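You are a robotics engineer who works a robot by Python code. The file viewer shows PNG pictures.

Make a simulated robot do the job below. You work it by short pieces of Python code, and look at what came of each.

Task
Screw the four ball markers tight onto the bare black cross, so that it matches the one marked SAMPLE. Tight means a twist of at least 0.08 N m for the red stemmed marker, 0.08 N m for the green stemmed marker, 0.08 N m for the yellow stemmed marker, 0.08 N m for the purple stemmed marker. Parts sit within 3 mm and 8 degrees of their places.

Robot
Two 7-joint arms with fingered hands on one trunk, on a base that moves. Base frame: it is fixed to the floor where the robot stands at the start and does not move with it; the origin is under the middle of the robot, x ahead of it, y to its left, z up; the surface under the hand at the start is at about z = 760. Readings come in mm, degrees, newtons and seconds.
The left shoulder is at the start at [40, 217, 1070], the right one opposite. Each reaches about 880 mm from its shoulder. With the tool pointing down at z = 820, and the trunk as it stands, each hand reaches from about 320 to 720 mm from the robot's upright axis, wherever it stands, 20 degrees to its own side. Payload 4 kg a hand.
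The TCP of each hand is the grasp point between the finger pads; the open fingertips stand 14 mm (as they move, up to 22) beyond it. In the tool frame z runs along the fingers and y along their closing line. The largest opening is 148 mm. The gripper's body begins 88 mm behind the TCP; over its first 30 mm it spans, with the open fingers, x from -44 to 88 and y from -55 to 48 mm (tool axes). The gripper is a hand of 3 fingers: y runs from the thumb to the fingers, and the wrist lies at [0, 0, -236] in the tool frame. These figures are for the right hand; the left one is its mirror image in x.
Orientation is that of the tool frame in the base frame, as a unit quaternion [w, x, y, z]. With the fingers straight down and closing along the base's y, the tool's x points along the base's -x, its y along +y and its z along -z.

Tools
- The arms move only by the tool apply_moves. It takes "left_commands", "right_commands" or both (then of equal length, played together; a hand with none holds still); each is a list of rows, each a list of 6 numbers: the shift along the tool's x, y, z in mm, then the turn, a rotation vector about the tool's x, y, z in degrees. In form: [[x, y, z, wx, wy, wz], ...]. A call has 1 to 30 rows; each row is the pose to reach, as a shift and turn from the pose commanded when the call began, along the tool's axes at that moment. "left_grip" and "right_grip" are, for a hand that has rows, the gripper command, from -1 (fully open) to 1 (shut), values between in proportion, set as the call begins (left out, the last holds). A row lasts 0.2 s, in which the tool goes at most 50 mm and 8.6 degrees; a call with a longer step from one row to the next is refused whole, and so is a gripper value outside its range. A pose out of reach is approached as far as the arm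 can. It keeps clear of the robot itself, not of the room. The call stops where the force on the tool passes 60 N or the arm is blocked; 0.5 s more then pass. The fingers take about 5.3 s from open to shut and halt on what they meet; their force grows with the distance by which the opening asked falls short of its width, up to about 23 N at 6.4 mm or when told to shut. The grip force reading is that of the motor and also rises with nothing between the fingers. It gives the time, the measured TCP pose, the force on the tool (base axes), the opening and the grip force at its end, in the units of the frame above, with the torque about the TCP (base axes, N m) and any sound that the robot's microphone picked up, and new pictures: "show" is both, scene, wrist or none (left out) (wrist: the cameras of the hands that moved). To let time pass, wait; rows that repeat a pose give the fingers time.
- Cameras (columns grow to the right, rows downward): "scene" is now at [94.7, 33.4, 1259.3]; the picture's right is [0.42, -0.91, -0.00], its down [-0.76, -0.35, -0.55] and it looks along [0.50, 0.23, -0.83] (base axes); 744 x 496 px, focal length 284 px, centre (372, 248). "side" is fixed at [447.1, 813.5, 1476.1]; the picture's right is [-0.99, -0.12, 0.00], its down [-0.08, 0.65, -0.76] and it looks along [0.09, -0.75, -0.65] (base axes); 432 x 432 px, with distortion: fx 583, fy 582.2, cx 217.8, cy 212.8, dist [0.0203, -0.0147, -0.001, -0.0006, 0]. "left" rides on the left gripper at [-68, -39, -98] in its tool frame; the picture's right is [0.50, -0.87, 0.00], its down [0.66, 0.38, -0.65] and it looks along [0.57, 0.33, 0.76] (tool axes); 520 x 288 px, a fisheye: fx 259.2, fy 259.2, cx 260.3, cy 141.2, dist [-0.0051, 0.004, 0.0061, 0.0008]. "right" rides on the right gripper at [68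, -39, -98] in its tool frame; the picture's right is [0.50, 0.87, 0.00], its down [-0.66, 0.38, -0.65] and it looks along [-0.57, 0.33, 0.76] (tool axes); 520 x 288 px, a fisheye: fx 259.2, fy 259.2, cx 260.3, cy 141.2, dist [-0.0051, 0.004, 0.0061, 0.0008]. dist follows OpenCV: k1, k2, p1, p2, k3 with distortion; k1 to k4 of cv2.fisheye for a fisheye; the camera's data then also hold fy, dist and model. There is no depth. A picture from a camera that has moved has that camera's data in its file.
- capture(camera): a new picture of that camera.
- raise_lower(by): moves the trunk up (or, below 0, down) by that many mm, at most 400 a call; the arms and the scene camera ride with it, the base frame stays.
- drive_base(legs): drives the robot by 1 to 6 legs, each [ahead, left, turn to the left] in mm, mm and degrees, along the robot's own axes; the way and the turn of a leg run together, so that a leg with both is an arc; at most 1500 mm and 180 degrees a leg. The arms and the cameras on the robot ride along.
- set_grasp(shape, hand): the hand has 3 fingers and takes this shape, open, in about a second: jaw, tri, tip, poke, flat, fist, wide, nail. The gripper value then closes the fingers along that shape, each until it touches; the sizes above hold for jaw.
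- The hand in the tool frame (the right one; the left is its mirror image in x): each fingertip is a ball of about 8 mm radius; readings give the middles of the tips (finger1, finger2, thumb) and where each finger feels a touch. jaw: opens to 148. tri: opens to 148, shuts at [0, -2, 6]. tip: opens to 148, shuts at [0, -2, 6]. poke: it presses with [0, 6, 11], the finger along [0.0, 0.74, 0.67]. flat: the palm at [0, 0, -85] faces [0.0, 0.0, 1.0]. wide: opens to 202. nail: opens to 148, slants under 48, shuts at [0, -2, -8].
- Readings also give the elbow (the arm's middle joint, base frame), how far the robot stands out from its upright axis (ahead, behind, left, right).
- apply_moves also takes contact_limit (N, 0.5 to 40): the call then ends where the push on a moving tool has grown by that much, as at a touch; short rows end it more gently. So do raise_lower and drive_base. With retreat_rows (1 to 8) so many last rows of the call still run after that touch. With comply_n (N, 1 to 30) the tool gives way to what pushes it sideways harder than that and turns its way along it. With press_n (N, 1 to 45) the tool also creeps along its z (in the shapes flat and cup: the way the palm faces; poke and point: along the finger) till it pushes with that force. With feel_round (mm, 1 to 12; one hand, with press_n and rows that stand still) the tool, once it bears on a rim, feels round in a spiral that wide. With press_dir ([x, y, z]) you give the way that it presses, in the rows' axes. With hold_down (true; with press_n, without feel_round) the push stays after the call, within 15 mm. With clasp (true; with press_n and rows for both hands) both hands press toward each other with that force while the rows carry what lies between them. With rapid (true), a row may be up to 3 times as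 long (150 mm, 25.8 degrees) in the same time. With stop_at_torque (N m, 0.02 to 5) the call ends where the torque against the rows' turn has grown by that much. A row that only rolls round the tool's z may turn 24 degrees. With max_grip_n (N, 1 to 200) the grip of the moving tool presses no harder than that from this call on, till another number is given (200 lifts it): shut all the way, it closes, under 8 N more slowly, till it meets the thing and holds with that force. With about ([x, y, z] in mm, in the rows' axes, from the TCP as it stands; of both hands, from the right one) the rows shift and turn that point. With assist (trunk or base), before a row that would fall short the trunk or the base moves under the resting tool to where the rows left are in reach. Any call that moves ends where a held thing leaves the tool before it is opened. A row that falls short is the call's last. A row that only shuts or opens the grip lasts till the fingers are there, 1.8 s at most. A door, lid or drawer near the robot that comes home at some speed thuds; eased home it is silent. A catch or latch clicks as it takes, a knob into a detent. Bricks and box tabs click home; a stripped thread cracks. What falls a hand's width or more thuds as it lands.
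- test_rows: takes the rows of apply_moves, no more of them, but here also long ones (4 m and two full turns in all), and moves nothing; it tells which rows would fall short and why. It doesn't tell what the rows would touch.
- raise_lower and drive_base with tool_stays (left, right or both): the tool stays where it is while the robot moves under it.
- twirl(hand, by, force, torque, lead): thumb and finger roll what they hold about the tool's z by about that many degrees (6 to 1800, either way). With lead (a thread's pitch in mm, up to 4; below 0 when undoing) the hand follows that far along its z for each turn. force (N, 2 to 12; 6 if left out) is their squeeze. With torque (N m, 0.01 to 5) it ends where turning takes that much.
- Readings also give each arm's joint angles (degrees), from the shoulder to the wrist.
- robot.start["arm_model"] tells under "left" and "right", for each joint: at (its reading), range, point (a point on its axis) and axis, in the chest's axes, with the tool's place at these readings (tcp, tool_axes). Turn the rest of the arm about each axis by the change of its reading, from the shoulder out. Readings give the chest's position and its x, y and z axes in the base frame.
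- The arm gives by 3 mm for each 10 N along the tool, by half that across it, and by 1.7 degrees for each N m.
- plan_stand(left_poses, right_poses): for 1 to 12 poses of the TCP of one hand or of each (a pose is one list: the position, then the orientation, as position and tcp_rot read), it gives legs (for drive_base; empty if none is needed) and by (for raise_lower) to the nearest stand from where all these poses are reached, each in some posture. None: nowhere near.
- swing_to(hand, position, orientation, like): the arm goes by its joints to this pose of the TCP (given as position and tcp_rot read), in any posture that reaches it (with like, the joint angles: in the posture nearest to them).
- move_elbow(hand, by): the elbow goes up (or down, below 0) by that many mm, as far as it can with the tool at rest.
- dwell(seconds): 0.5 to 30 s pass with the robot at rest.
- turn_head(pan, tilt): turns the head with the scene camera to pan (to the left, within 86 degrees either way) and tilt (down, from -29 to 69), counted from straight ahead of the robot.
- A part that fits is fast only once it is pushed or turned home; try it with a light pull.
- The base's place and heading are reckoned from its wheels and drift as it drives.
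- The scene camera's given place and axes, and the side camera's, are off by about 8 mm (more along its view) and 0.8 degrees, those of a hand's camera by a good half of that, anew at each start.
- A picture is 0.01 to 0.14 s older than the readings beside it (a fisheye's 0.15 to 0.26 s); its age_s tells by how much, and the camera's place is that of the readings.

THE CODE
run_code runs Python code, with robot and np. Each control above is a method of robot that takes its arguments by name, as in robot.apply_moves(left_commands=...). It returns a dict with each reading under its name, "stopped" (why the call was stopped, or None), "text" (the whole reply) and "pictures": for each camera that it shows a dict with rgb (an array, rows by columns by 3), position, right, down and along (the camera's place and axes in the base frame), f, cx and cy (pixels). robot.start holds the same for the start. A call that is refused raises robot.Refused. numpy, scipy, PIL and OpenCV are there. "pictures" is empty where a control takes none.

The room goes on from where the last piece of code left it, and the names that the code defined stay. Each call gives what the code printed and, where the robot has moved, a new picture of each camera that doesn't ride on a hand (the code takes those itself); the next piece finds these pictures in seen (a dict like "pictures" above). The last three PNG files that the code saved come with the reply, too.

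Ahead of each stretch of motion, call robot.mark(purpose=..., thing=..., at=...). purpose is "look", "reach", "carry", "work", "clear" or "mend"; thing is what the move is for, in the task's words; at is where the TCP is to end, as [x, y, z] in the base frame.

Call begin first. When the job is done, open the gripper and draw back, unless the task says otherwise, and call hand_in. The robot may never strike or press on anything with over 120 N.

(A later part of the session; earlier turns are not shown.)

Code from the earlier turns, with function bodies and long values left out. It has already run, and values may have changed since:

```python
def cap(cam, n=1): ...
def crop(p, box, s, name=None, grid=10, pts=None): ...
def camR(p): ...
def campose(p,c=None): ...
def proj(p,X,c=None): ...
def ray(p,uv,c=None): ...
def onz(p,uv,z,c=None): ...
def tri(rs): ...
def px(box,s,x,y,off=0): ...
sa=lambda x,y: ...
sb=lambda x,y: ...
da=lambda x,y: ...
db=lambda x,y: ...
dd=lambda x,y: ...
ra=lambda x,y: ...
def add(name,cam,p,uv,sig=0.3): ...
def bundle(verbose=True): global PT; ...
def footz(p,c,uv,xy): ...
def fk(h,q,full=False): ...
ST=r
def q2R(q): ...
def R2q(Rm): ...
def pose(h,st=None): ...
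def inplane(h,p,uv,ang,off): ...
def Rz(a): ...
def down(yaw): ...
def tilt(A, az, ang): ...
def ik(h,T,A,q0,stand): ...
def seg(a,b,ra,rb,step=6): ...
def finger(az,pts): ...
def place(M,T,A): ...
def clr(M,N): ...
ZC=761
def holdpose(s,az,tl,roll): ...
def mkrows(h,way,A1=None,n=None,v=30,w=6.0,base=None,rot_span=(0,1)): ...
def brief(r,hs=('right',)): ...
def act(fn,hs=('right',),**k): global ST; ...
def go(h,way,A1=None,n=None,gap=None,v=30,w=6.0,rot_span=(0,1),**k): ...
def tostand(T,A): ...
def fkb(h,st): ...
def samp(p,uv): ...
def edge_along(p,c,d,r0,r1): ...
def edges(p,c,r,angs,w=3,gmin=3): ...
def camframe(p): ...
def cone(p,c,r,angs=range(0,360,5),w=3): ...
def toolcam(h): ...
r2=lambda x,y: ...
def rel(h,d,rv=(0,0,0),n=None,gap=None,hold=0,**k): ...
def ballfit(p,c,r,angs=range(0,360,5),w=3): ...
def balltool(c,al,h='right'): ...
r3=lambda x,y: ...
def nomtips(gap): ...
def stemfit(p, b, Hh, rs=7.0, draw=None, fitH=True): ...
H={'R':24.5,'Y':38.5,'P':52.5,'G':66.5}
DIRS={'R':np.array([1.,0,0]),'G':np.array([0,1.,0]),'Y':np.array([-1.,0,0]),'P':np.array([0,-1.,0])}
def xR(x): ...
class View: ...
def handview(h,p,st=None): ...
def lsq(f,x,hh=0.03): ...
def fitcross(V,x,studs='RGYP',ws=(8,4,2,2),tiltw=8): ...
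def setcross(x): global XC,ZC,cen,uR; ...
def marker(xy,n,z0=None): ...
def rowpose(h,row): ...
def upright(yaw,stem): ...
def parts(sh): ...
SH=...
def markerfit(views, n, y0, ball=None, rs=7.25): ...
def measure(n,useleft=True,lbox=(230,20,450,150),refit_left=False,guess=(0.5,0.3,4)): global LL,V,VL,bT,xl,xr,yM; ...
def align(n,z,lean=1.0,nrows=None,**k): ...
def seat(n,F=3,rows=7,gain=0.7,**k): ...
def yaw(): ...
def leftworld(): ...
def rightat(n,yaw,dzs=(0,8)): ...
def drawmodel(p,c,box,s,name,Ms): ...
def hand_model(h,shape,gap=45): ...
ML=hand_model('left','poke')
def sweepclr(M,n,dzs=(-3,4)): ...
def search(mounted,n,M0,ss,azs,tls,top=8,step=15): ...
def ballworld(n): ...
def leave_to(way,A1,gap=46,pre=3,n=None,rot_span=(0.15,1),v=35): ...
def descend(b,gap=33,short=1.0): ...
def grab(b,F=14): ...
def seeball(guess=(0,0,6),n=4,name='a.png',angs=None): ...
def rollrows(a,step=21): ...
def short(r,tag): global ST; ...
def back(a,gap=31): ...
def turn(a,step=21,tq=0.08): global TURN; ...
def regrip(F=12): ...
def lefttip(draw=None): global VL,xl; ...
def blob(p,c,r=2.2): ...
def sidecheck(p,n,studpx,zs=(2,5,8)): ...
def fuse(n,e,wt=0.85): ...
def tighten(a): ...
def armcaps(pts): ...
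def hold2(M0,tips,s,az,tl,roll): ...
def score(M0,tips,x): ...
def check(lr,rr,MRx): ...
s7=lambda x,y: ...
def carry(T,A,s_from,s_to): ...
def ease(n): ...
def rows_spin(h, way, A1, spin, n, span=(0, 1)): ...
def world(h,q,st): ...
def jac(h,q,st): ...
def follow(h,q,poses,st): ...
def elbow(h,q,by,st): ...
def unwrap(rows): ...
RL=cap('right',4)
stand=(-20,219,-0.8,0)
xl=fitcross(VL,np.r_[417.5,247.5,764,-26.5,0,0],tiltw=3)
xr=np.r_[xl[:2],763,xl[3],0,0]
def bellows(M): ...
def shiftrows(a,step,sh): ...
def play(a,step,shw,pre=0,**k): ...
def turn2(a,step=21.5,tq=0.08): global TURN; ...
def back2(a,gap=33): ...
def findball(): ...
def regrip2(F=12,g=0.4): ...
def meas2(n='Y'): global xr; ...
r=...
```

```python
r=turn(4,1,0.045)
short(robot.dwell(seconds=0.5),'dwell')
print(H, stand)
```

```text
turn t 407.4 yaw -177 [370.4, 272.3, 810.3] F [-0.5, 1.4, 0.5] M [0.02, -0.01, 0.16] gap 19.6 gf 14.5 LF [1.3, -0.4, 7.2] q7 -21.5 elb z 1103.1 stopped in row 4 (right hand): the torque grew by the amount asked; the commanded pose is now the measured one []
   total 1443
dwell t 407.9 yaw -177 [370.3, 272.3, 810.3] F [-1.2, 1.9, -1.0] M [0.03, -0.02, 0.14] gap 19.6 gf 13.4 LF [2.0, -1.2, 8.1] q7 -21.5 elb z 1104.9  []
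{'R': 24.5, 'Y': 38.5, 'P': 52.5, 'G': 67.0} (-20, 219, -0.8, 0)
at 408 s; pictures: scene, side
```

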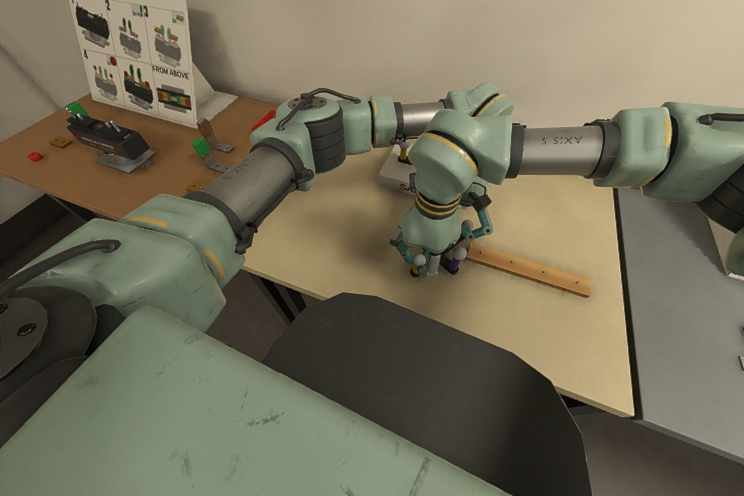

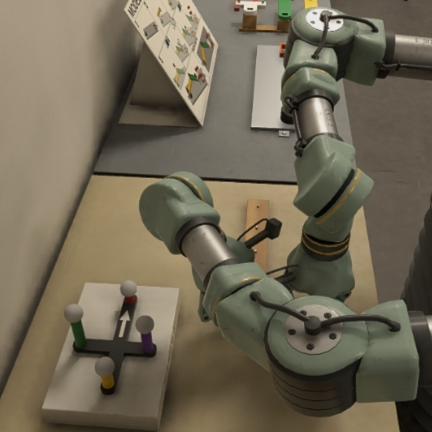

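```python
setcross([424.5,246,763.5,-26.5,0,0])
mk4=np.vstack([marker(PT['s'+k],k,ZC+1.5) for k in 'RGYP']); mk3=np.vstack([marker(PT['s'+k],k,ZC+1.5) for k in 'RGP'])
T,A=pose('right'); TL,AL=pose('left'); print(T,TL)
Lw=place(ML,TL,AL)
for gap in (38,42):
    M=hand_model('right','tip',gap)
    rr=[[0]*6]*3+mkrows('right',[(369,272,842),(352,258,878),(330,190,900),(350,70,915)],down(200),n=14,rot_span=(0.15,1))
    o=[]
    for row in rr:
        Rm=place(M,*rowpose('right',row)); o.append((rowpose('right',row)[0].round().tolist(),round(clr(Rm,Lw)),round(clr(Rm,mk3)),round(clr(Rm,mk4)),round(bellows(Rm))))
    print(gap,*o,sep='\n')
print(robot.test_rows(right_commands=rr)['text'])
lr=mkrows('left',[TL+[0,0,60],TL+[0,0,115],TL+[0,40,160],TL+[-10,130,175]],None,n=14)
print([(round(clr(place(ML,*rowpose('left',row)),mk4)),round(795-(lambda m:(m[:,0]+m[:,3]).max())(place(ML,*rowpose('left',row))))) for row in [[0]*6]+lr])
print(robot.test_rows(left_commands=lr)['text'])
print(np.linalg.norm(np.diff(np.array(rr)[:,:3],axis=0),axis=1).max(),np.linalg.norm(np.diff(np.array(lr)[:,:3],axis=0),axis=1).max())
print(ST['left_joint angles'],ST['left_elbow'])
```

```text
[370.3 272.3 810.3] [452.3 233.9 783.7]
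38
([370.0, 272.0, 810.0], 14, 24, 6, 113)
([370.0, 272.0, 810.0], 14, 24, 6, 113)
([370.0, 272.0, 810.0], 14, 24, 6, 113)
([370.0, 272.0, 822.0], 18, 27, 9, 112)
([369.0, 272.0, 837.0], 19, 33, 18, 112)
([366.0, 270.0, 855.0], 17, 40, 31, 108)
([355.0, 262.0, 873.0], 16, 49, 47, 99)
([347.0, 249.0, 884.0], 15, 55, 55, 91)
([338.0, 228.0, 892.0], 20, 61, 61, 83)
([331.0, 203.0, 897.0], 31, 69, 69, 78)
([330.0, 180.0, 902.0], 44, 80, 80, 78)
([331.0, 157.0, 906.0], 58, 92, 92, 82)
([333.0, 136.0, 909.0], 64, 106, 106, 89)
([336.0, 115.0, 912.0], 70, 115, 115, 100)
([340.0, 97.0, 914.0], 76, 124, 124, 110)
([345.0, 82.0, 915.0], 82, 132, 132, 115)
([350.0, 70.0, 915.0], 88, 139, 139, 121)
42
([370.0, 272.0, 810.0], 13, 24, 8, 112)
([370.0, 272.0, 810.0], 13, 24, 8, 112)
([370.0, 272.0, 810.0], 13, 24, 8, 112)
([370.0, 272.0, 822.0], 17, 26, 11, 112)
([369.0, 272.0, 837.0], 19, 32, 19, 111)
([366.0, 270.0, 855.0], 17, 39, 32, 107)
([355.0, 262.0, 873.0], 15, 48, 48, 98)
([347.0, 249.0, 884.0], 14, 54, 54, 90)
([338.0, 228.0, 892.0], 19, 59, 59, 83)
([331.0, 203.0, 897.0], 30, 69, 69, 77)
([330.0, 180.0, 902.0], 43, 79, 79, 78)
([331.0, 157.0, 906.0], 57, 91, 91, 81)
([333.0, 136.0, 909.0], 64, 105, 105, 89)
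([336.0, 115.0, 912.0], 70, 115, 115, 99)
([340.0, 97.0, 914.0], 76, 123, 123, 110)
([345.0, 82.0, 915.0], 82, 131, 131, 115)
([350.0, 70.0, 915.0], 88, 138, 138, 120)
every row is in reach
right fingertips at the last pose, as now bent (base frame): [[366.0, 68.0, 909.0], [338.0, 58.0, 908.0], [342.0, 87.0, 908.0]]
[(12, 175), (14, 175), (19, 175), (27, 175), (35, 175), (48, 175), (62, 175), (74, 175), (83, 175), (88, 175), (93, 176), (99, 178), (106, 180), (114, 183), (120, 185)]
every row is in reach
left fingertips at the last pose, as now bent (base frame): [[456.0, 347.0, 985.0], [471.0, 375.0, 974.0], [439.0, 363.0, 949.0]]
26.72159793126152 26.926524803620687
[79.5, 11.3, -85.0, 68.3, -117.5, 123.4, 161.8] [384.0, 472.1, 1007.0]
at 408 s; pictures: scene, side
```

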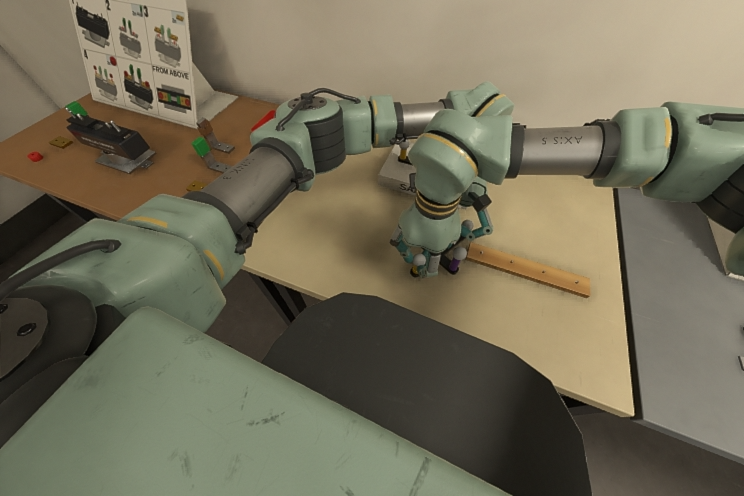

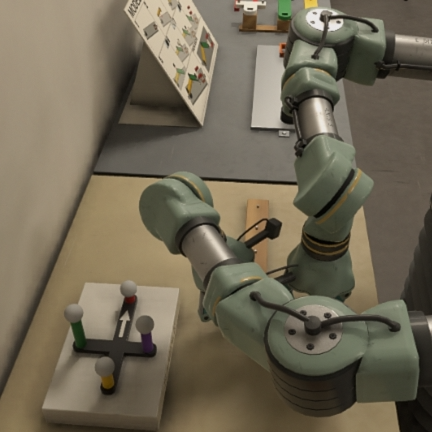

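```python
robot.mark(purpose='clear',thing='yellow stemmed marker',at=[318,170,903])
rr=[[0]*6]*3+mkrows('right',[(368,272,842),(342,262,876),(318,170,903)],down(200),n=10,rot_span=(0.2,1))
M=hand_model('right','tip',44)
o=[(round(clr(Rm,Lw)),round(clr(Rm,mk4)),round(bellows(Rm))) for Rm in [place(M,*rowpose('right',row)) for row in rr]]; print(o)
assert robot.test_rows(right_commands=rr)['text'].startswith('every') and min(x[0] for x in o)>10
r=act(robot.apply_moves,right_commands=rr,right_grip=1-44/74)
lefttip()
LL=cap('left',4); crop(LL,(0,0,520,288),3,'a.png',grid=50)
S=cap('scene',4); crop(S,(380,200,520,310),8,'b.png',grid=20)
```

```text
[(12, 9, 111), (12, 9, 111), (12, 9, 111), (17, 12, 111), (19, 19, 110), (19, 30, 104), (23, 43, 91), (26, 56, 82), (27, 64, 77), (31, 69, 73), (37, 75, 70), (45, 82, 70), (52, 87, 71)]
t 412.5 stopped None
  right [318.2 171.  901.9] z [  0.13  -0.09 -57.3 ] F [-0.3, -0.1, -0.8] M [0.01, 0.01, 0.01] gap 42.4 gf 0.0 
   tips [[26.8, 15.5, 5.4], [-25.8, 14.4, 5.9], [-0.3, -29.6, 6.9]] q [107.8, 20.3, -94.5, 127.6, -105.8, 98.0, -34.8]
  extra {'left_still pressing with': 8, 'left_touch': [None, None, [4.1, 1.1, 15.9]], "right joints allow a turn about the tool's z of": [240.0, -140.0]}
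(np.int64(176), array([423.59, 247.25, 763.66, -26.8 ,   0.14,  -0.16])) left tip in cross frame [29.54 -0.95 14.89] [-0.4, -0.1, 6.1] [452.6 233.8 783.8]
at 413 s; pictures: scene, side, a.png, b.png
```

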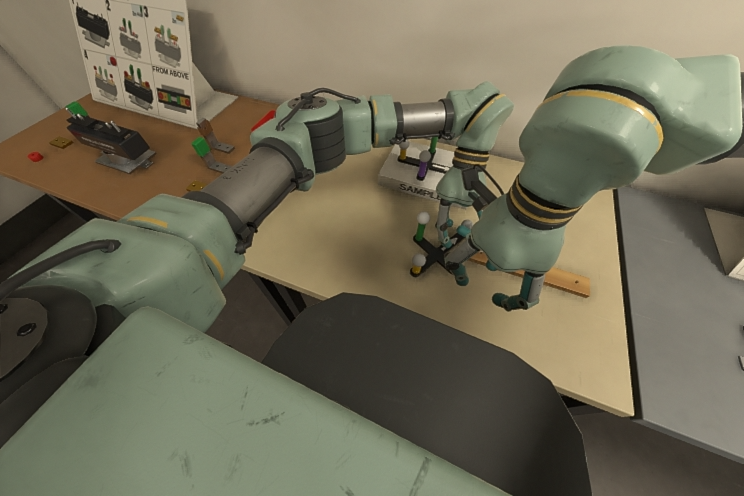

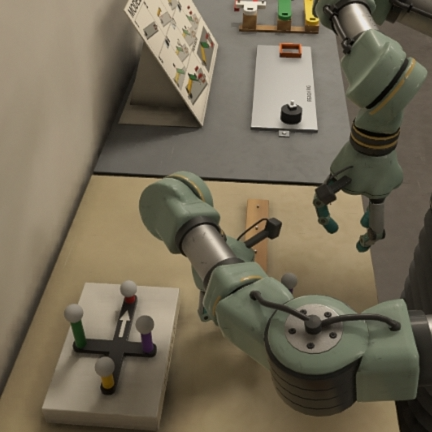

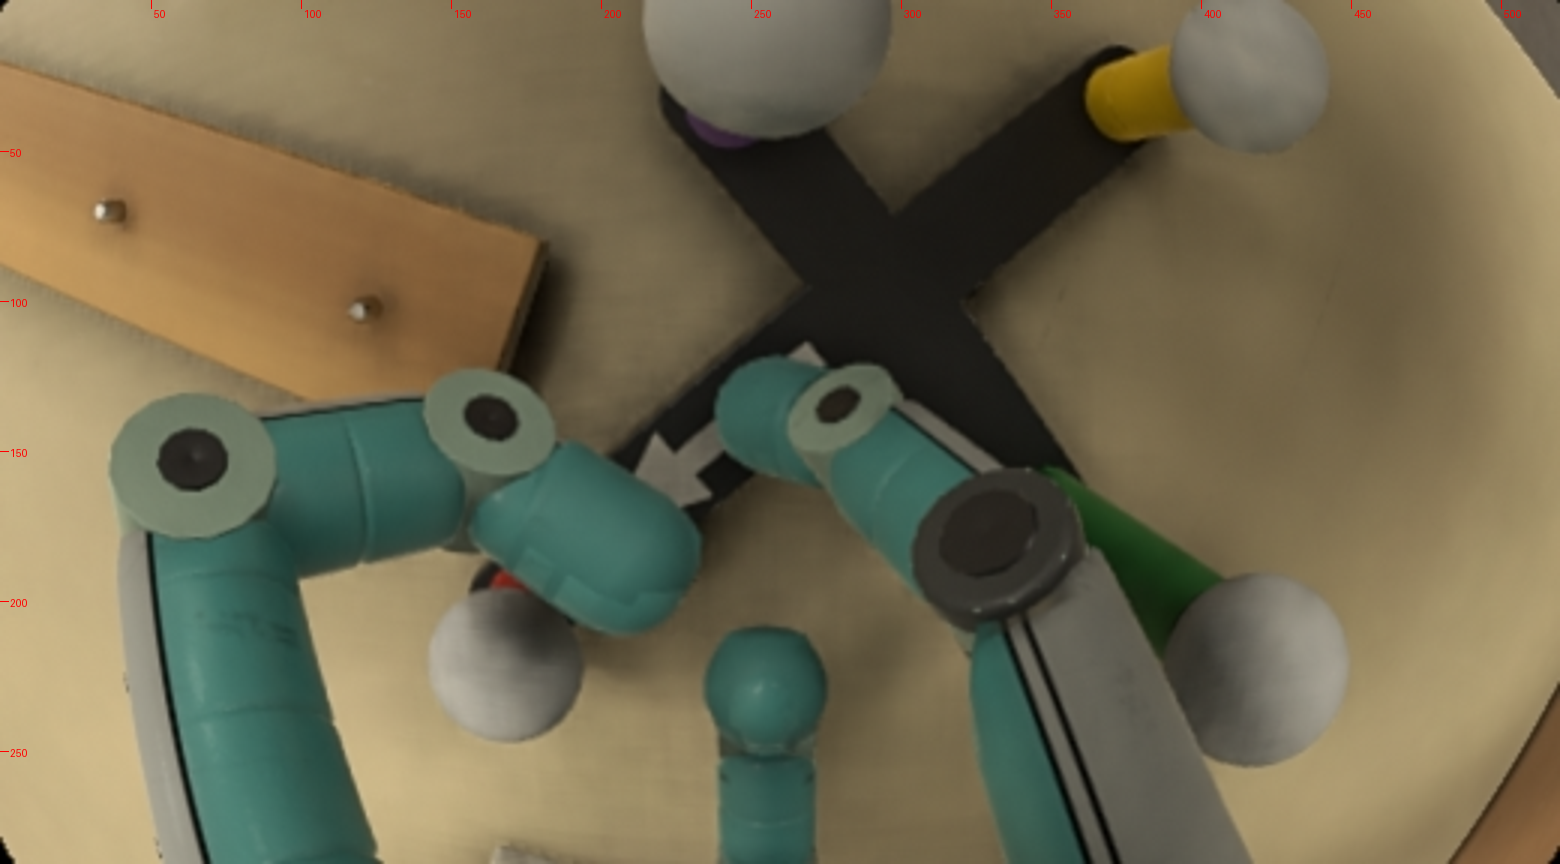

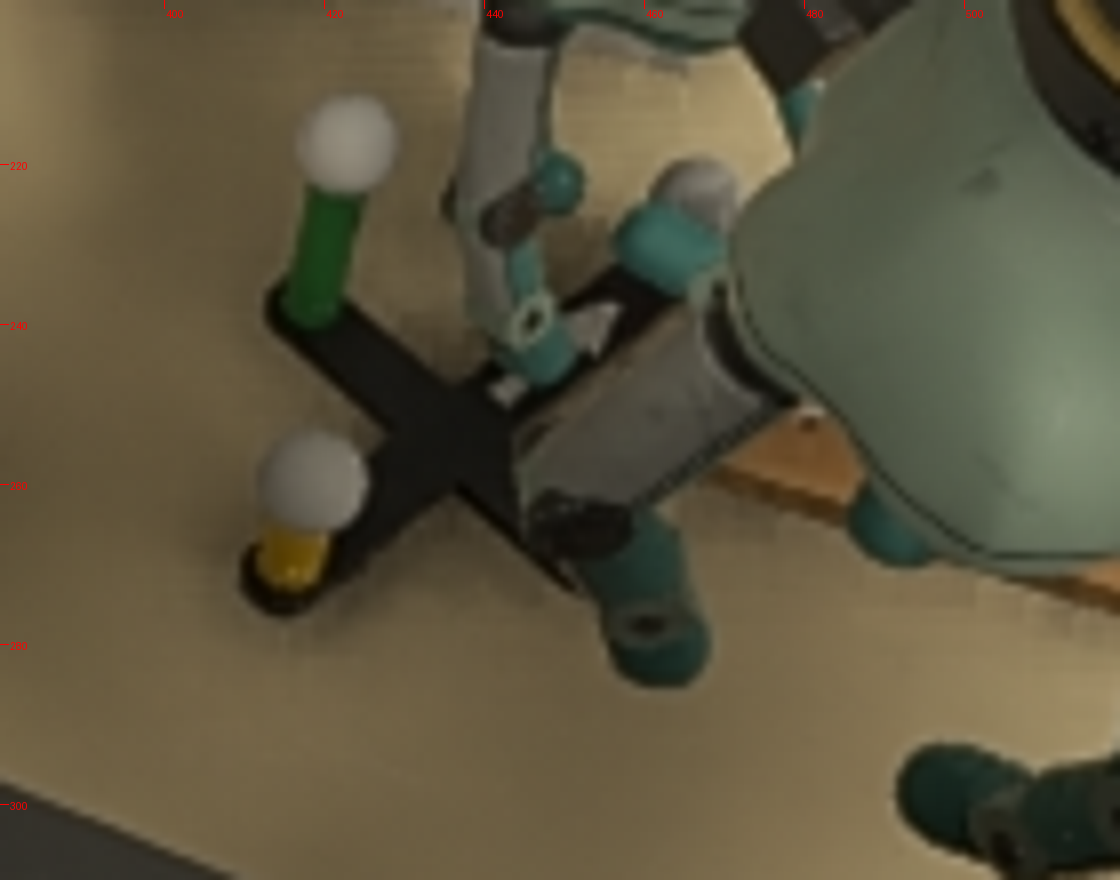

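```python
TL,AL=pose('left'); print(ST['left_finger_gap'],ST['left_grip_force'],ST['left_fingertips'])
lr=mkrows('left',[TL+[0,0,60],TL+[0,0,115],TL+[0,40,160],TL+[-10,130,175]],None,n=14)
rr=mkrows('right',[(320,110,912),(350,20,920)],None,n=10); rr+= [rr[-1]]*4
mk3=mk4
o=check(lr,rr,hand_model('right','tip',70)); o2=check(lr[6:],rr[6:],hand_model('right','tip',148))
print([round(bellows(place(hand_model('right','tip',148),*rowpose('right',row)))) for row in rr])
assert o[:,:3].min()>10 and o2[:,:3].min()>20
robot.mark(purpose='clear',thing='bare black cross',at=(TL+[-10,130,175]).round().tolist())
r=act(robot.apply_moves,('left','right'),left_commands=lr,right_commands=rr,right_grip=-1)
LL=cap('left',4); crop(LL,(0,0,520,288),3,'a.png',grid=50)
S=cap('scene',4); crop(S,(360,120,540,300),7,'b.png',grid=20)
S2=cap('side',4); crop(S2,(20,180,400,432),4,'c.png',grid=50)
```

```text
0.0 0.0 [[-16.3, 9.8, -31.8], [16.9, 8.4, -32.7], [-0.4, -0.1, 6.1]]
[(52, 14, 87, 401), (49, 19, 96, 401), (40, 27, 108, 400), (35, 35, 122, 399), (35, 48, 132, 397), (44, 62, 141, 393), (62, 74, 149, 387), (93, 83, 157, 380), (111, 89, 164, 374), (132, 93, 170, 369), (148, 99, 170, 369), (164, 106, 170, 369), (179, 114, 170, 369), (191, 120, 170, 369)]
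every row is in reach
[(62, 74, 136, 373), (93, 83, 140, 366), (111, 89, 145, 360), (132, 93, 149, 355), (148, 99, 149, 355), (164, 106, 149, 355), (179, 114, 149, 355), (191, 120, 149, 355)]
every row is in reach
[60, 65, 73, 79, 81, 85, 92, 100, 109, 115, 115, 115, 115, 115]
t 415.9 stopped None
  left [440.8 364.5 954.6] z [-26.62  -4.53 -50.54] F [-0.3, 0.7, 0.5] M [0.01, 0.0, -0.02] gap 0.0 gf 0.1 
   tips [[-16.3, 9.8, -31.8], [16.9, 8.4, -32.7], [-0.4, -1.3, 6.7]] q [100.2, 29.5, -89.5, 80.6, -110.0, 139.9, 149.8]
  right [348.4  18.4 921.2] z [  0.13  -0.09 -57.3 ] F [-0.3, -0.1, 0.7] M [-0.02, -0.02, 0.01] gap 146.1 gf 0.0 
   tips [[70.5, 41.3, 5.6], [-70.8, 41.1, 7.3], [-0.3, -82.0, 5.5]] q [114.4, 46.8, -101.3, 129.6, -105.2, 102.5, -61.9]
  extra {"left joints allow a turn about the tool's z of": [320.0, -30.0], "right joints allow a turn about the tool's z of": [270.0, -110.0]}
at 416 s; pictures: scene, side, a.png, b.png, c.png
```

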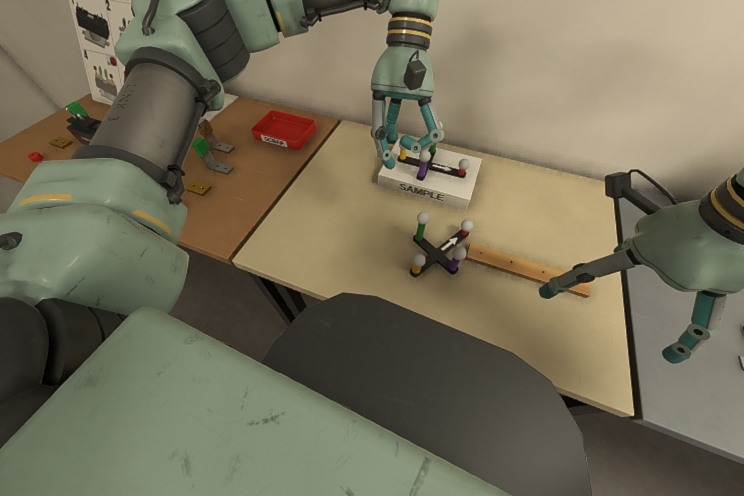

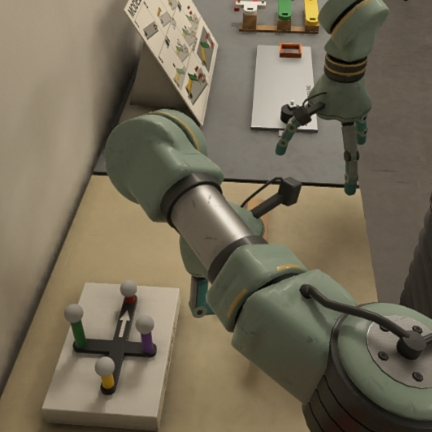

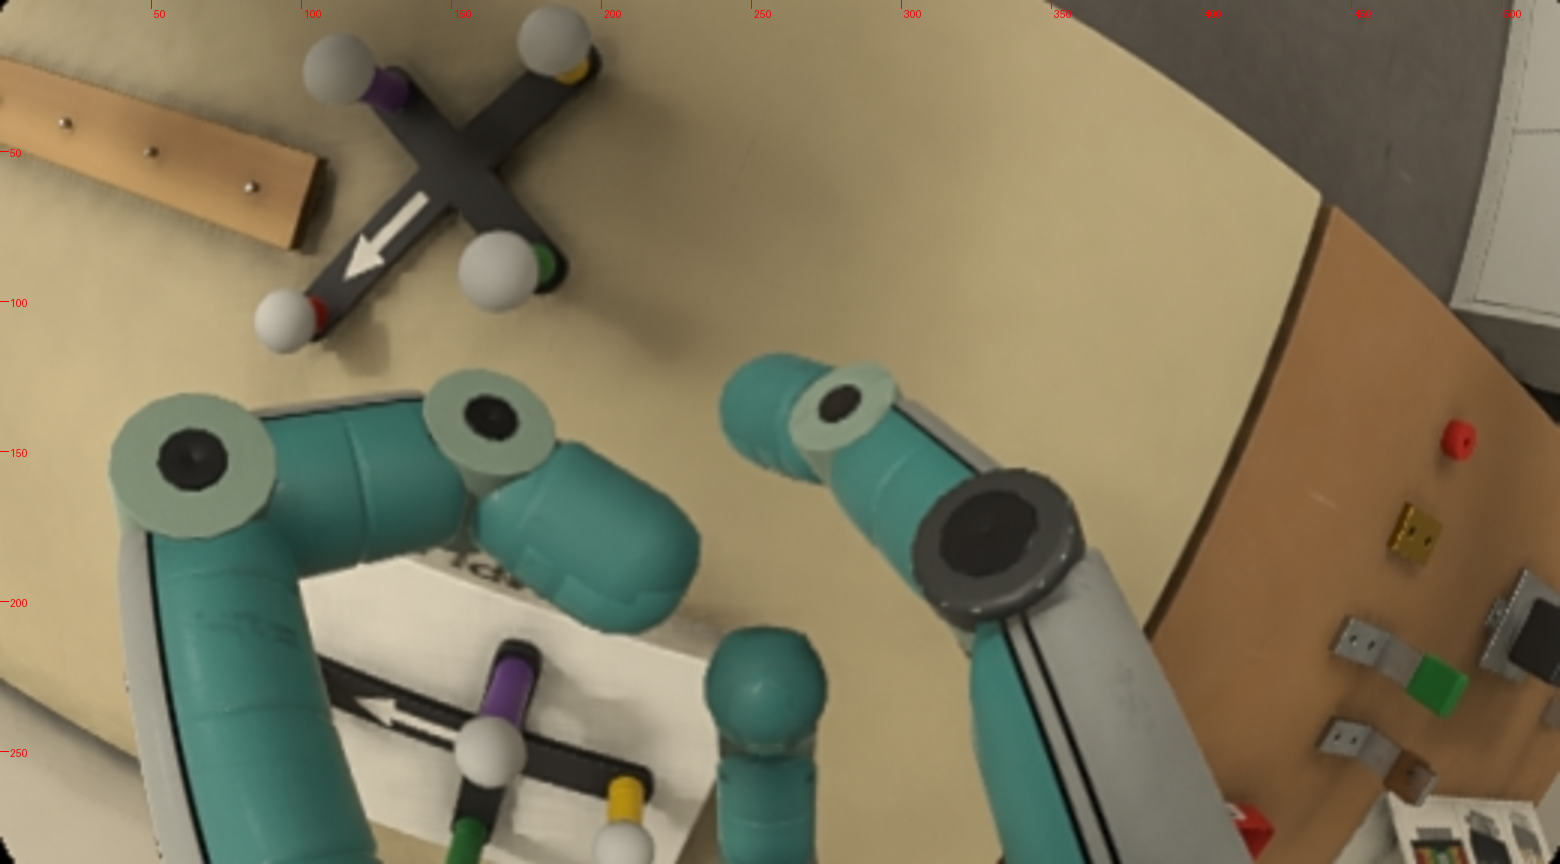

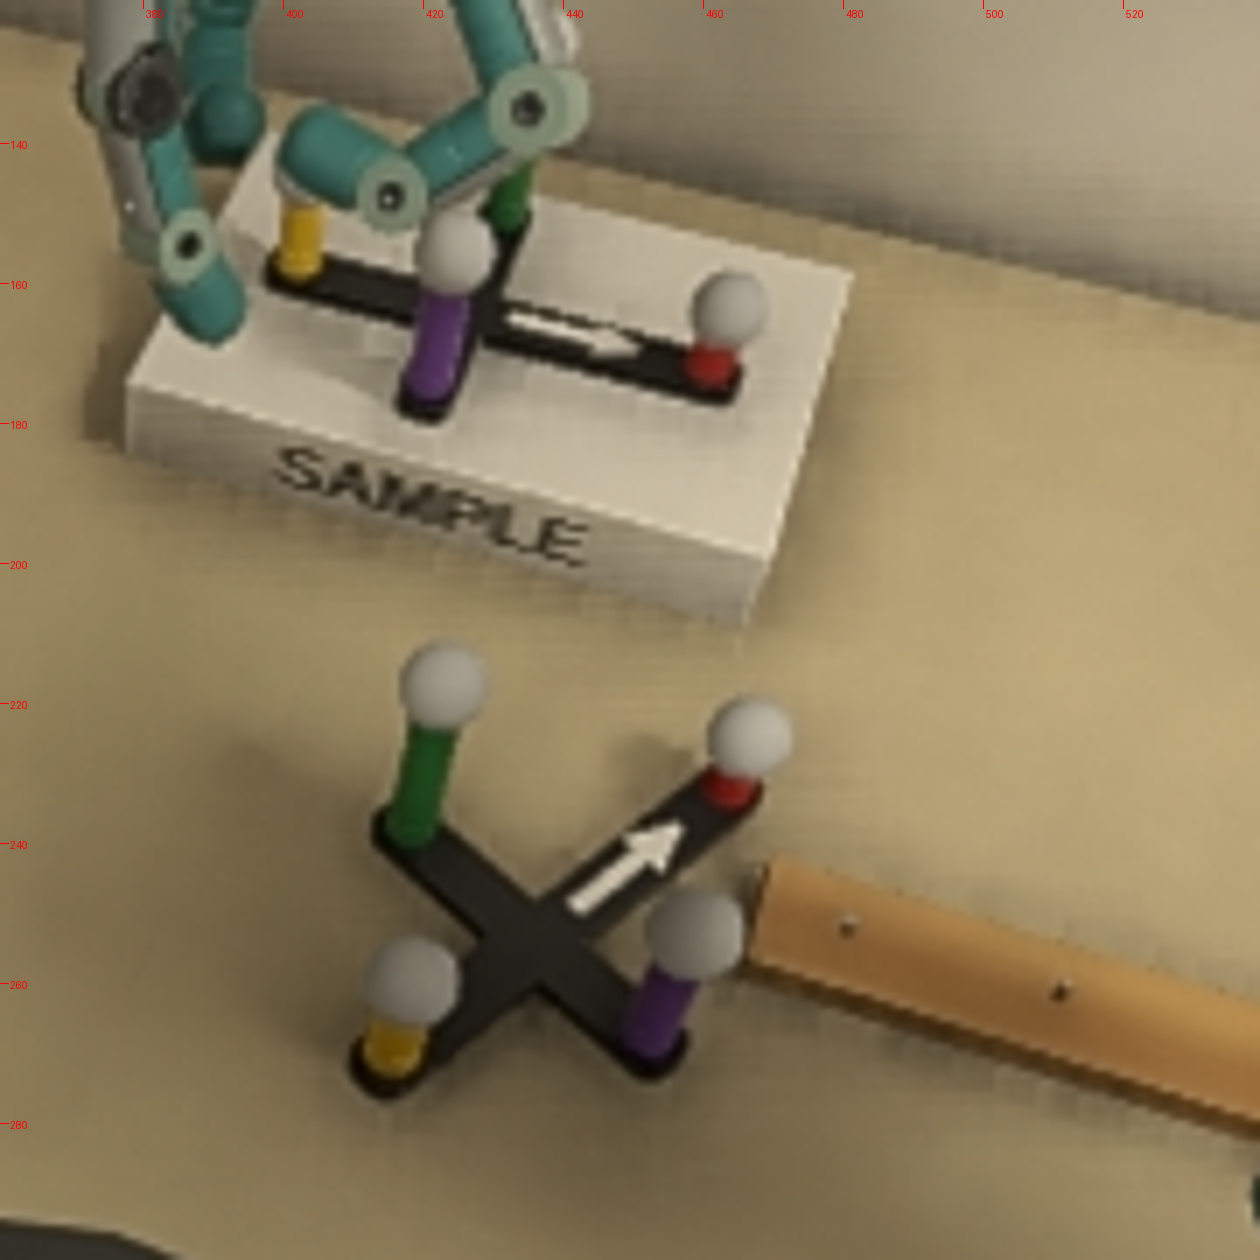

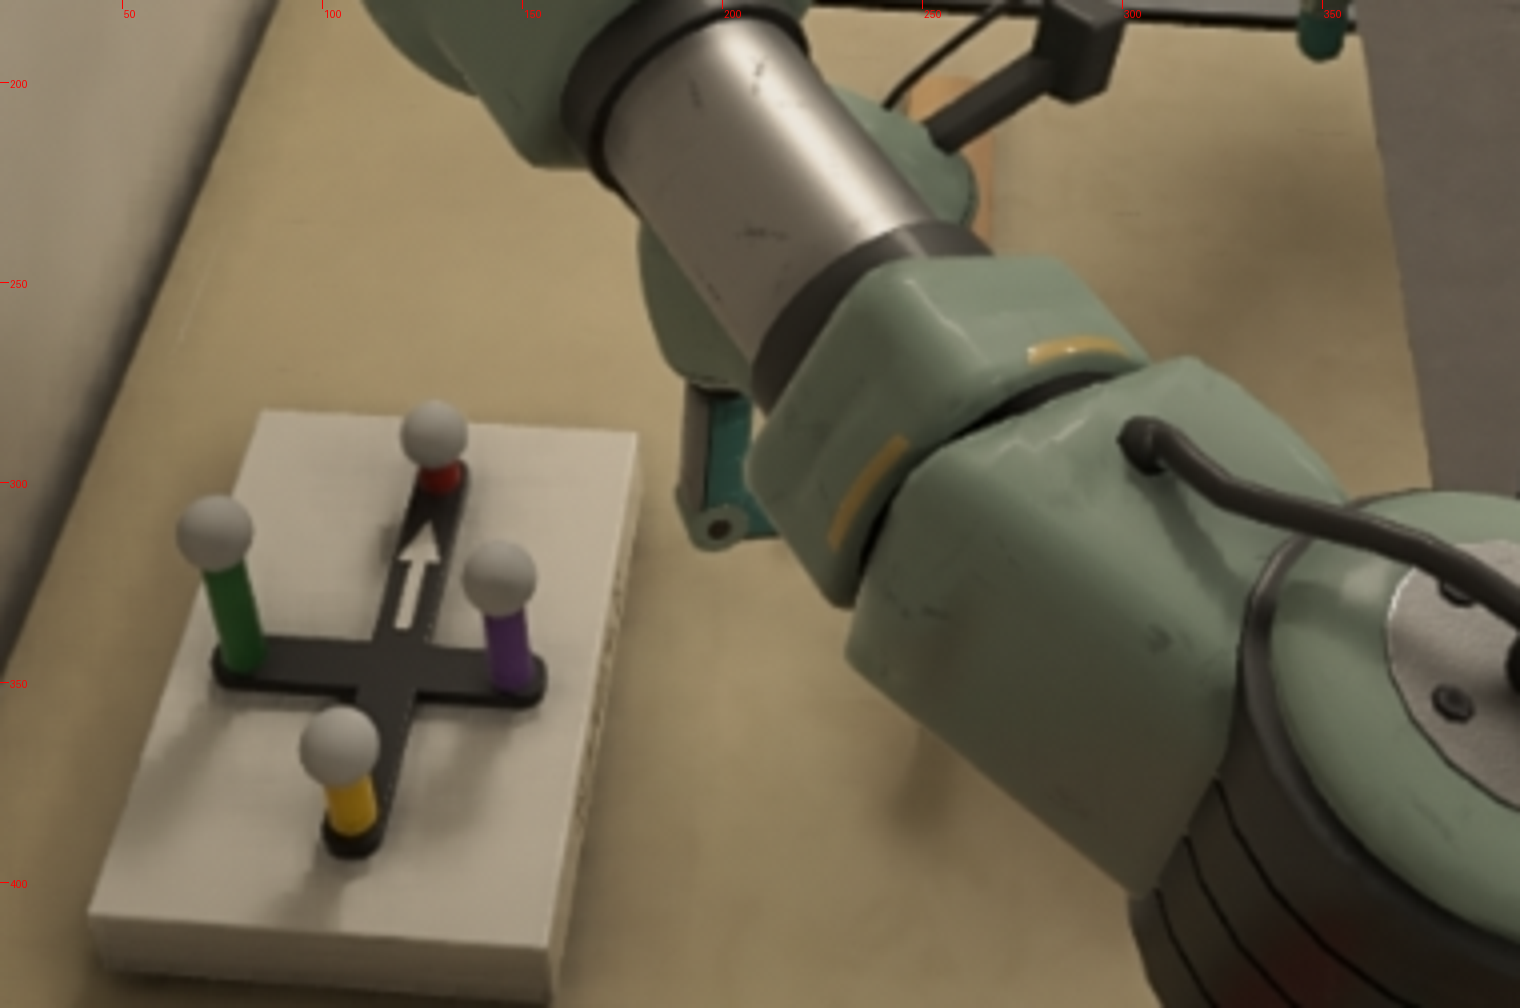

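```python
r=act(robot.set_grasp,('left',),shape='jaw',hand='left')
VL=handview('left',cap('left',4)); x=fitcross(VL,xl,ws=(8,6,4,2,2),tiltw=3); print(x)
S=cap('scene',4); crop(S,(360,120,540,300),7,'b.png',grid=20)
```

```text
t 416.8 stopped None
  left [440.9 364.4 954.7] z [-26.67  -4.43 -50.52] F [-1.8, 0.5, 0.7] M [-0.02, 0.01, 0.02] gap 147.2 gf 0.1 
   tips [[-68.5, 39.9, 5.6], [69.7, 39.3, 6.4], [0.1, -80.8, 6.5]] q [100.2, 29.5, -89.5, 80.5, -110.1, 140.0, 149.8]
cross [423.19 245.26 765.49 -26.47  -0.04  -0.02] n 121 0 res 0.21 sd [0.07 0.2  0.64 0.11 0.13 0.13]
[423.19 245.26 765.49 -26.47  -0.04  -0.02]
at 417 s; pictures: scene, side, b.png
```

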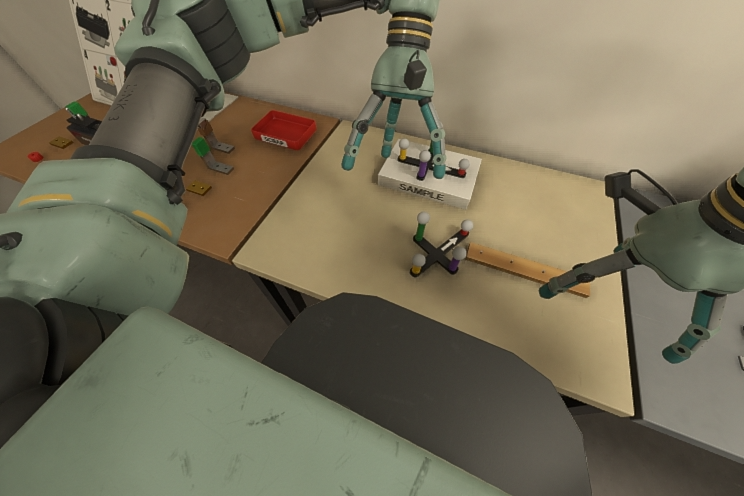

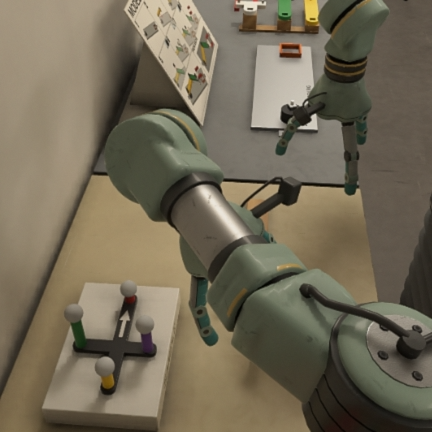

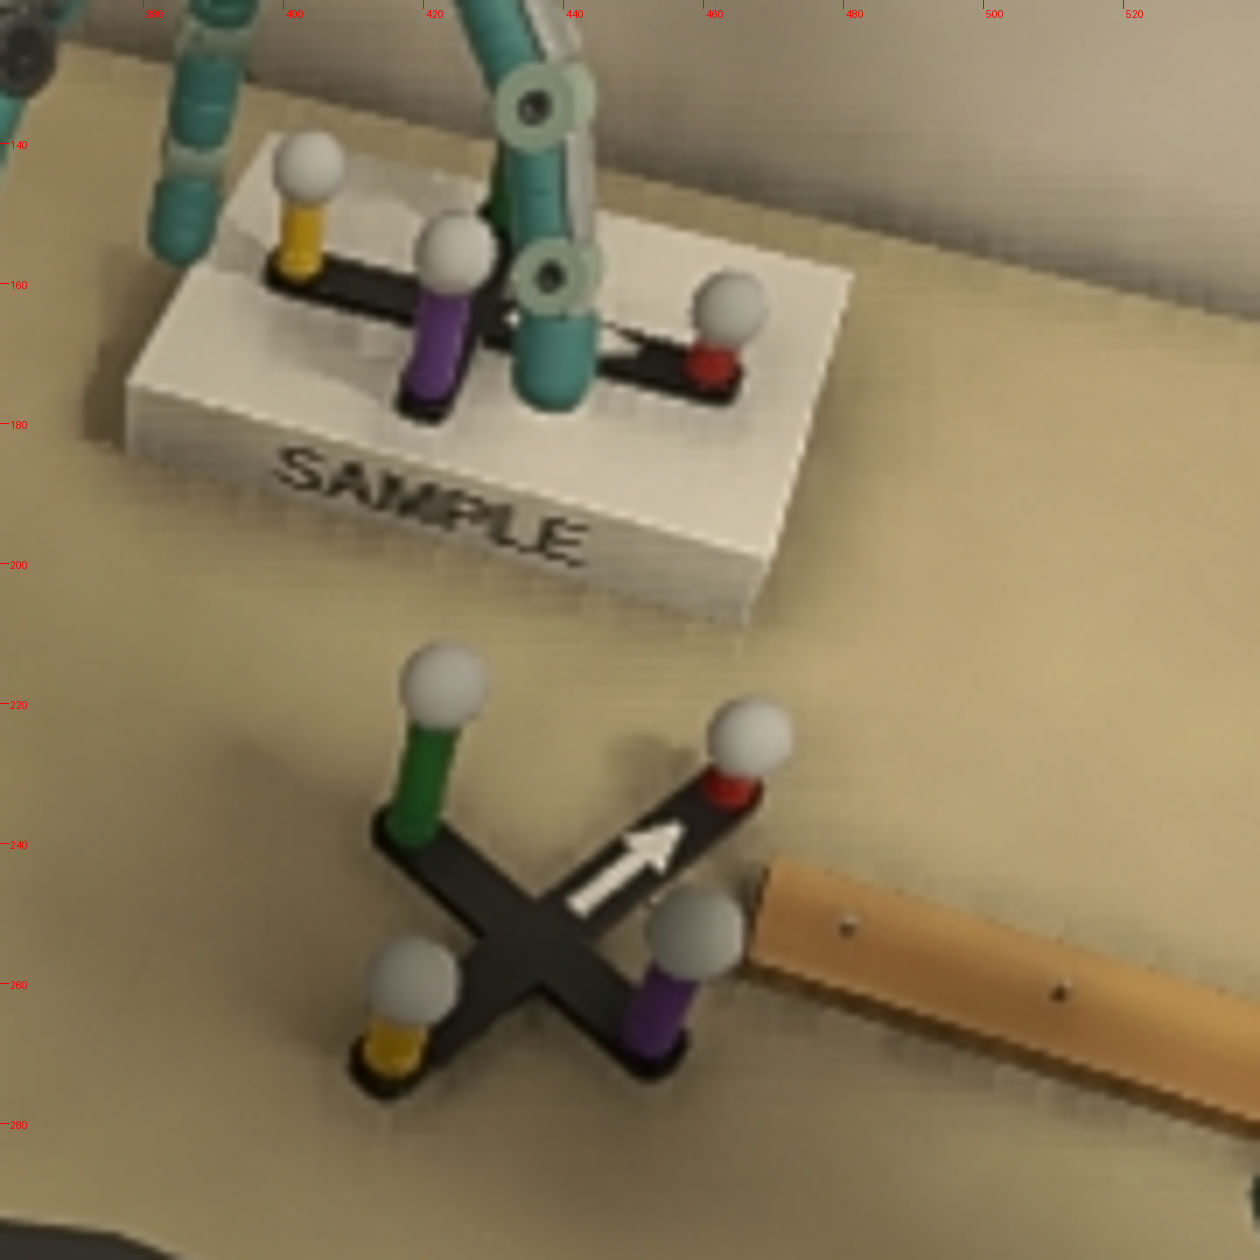

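Request:
hand_in()

```text
Handed in.
```

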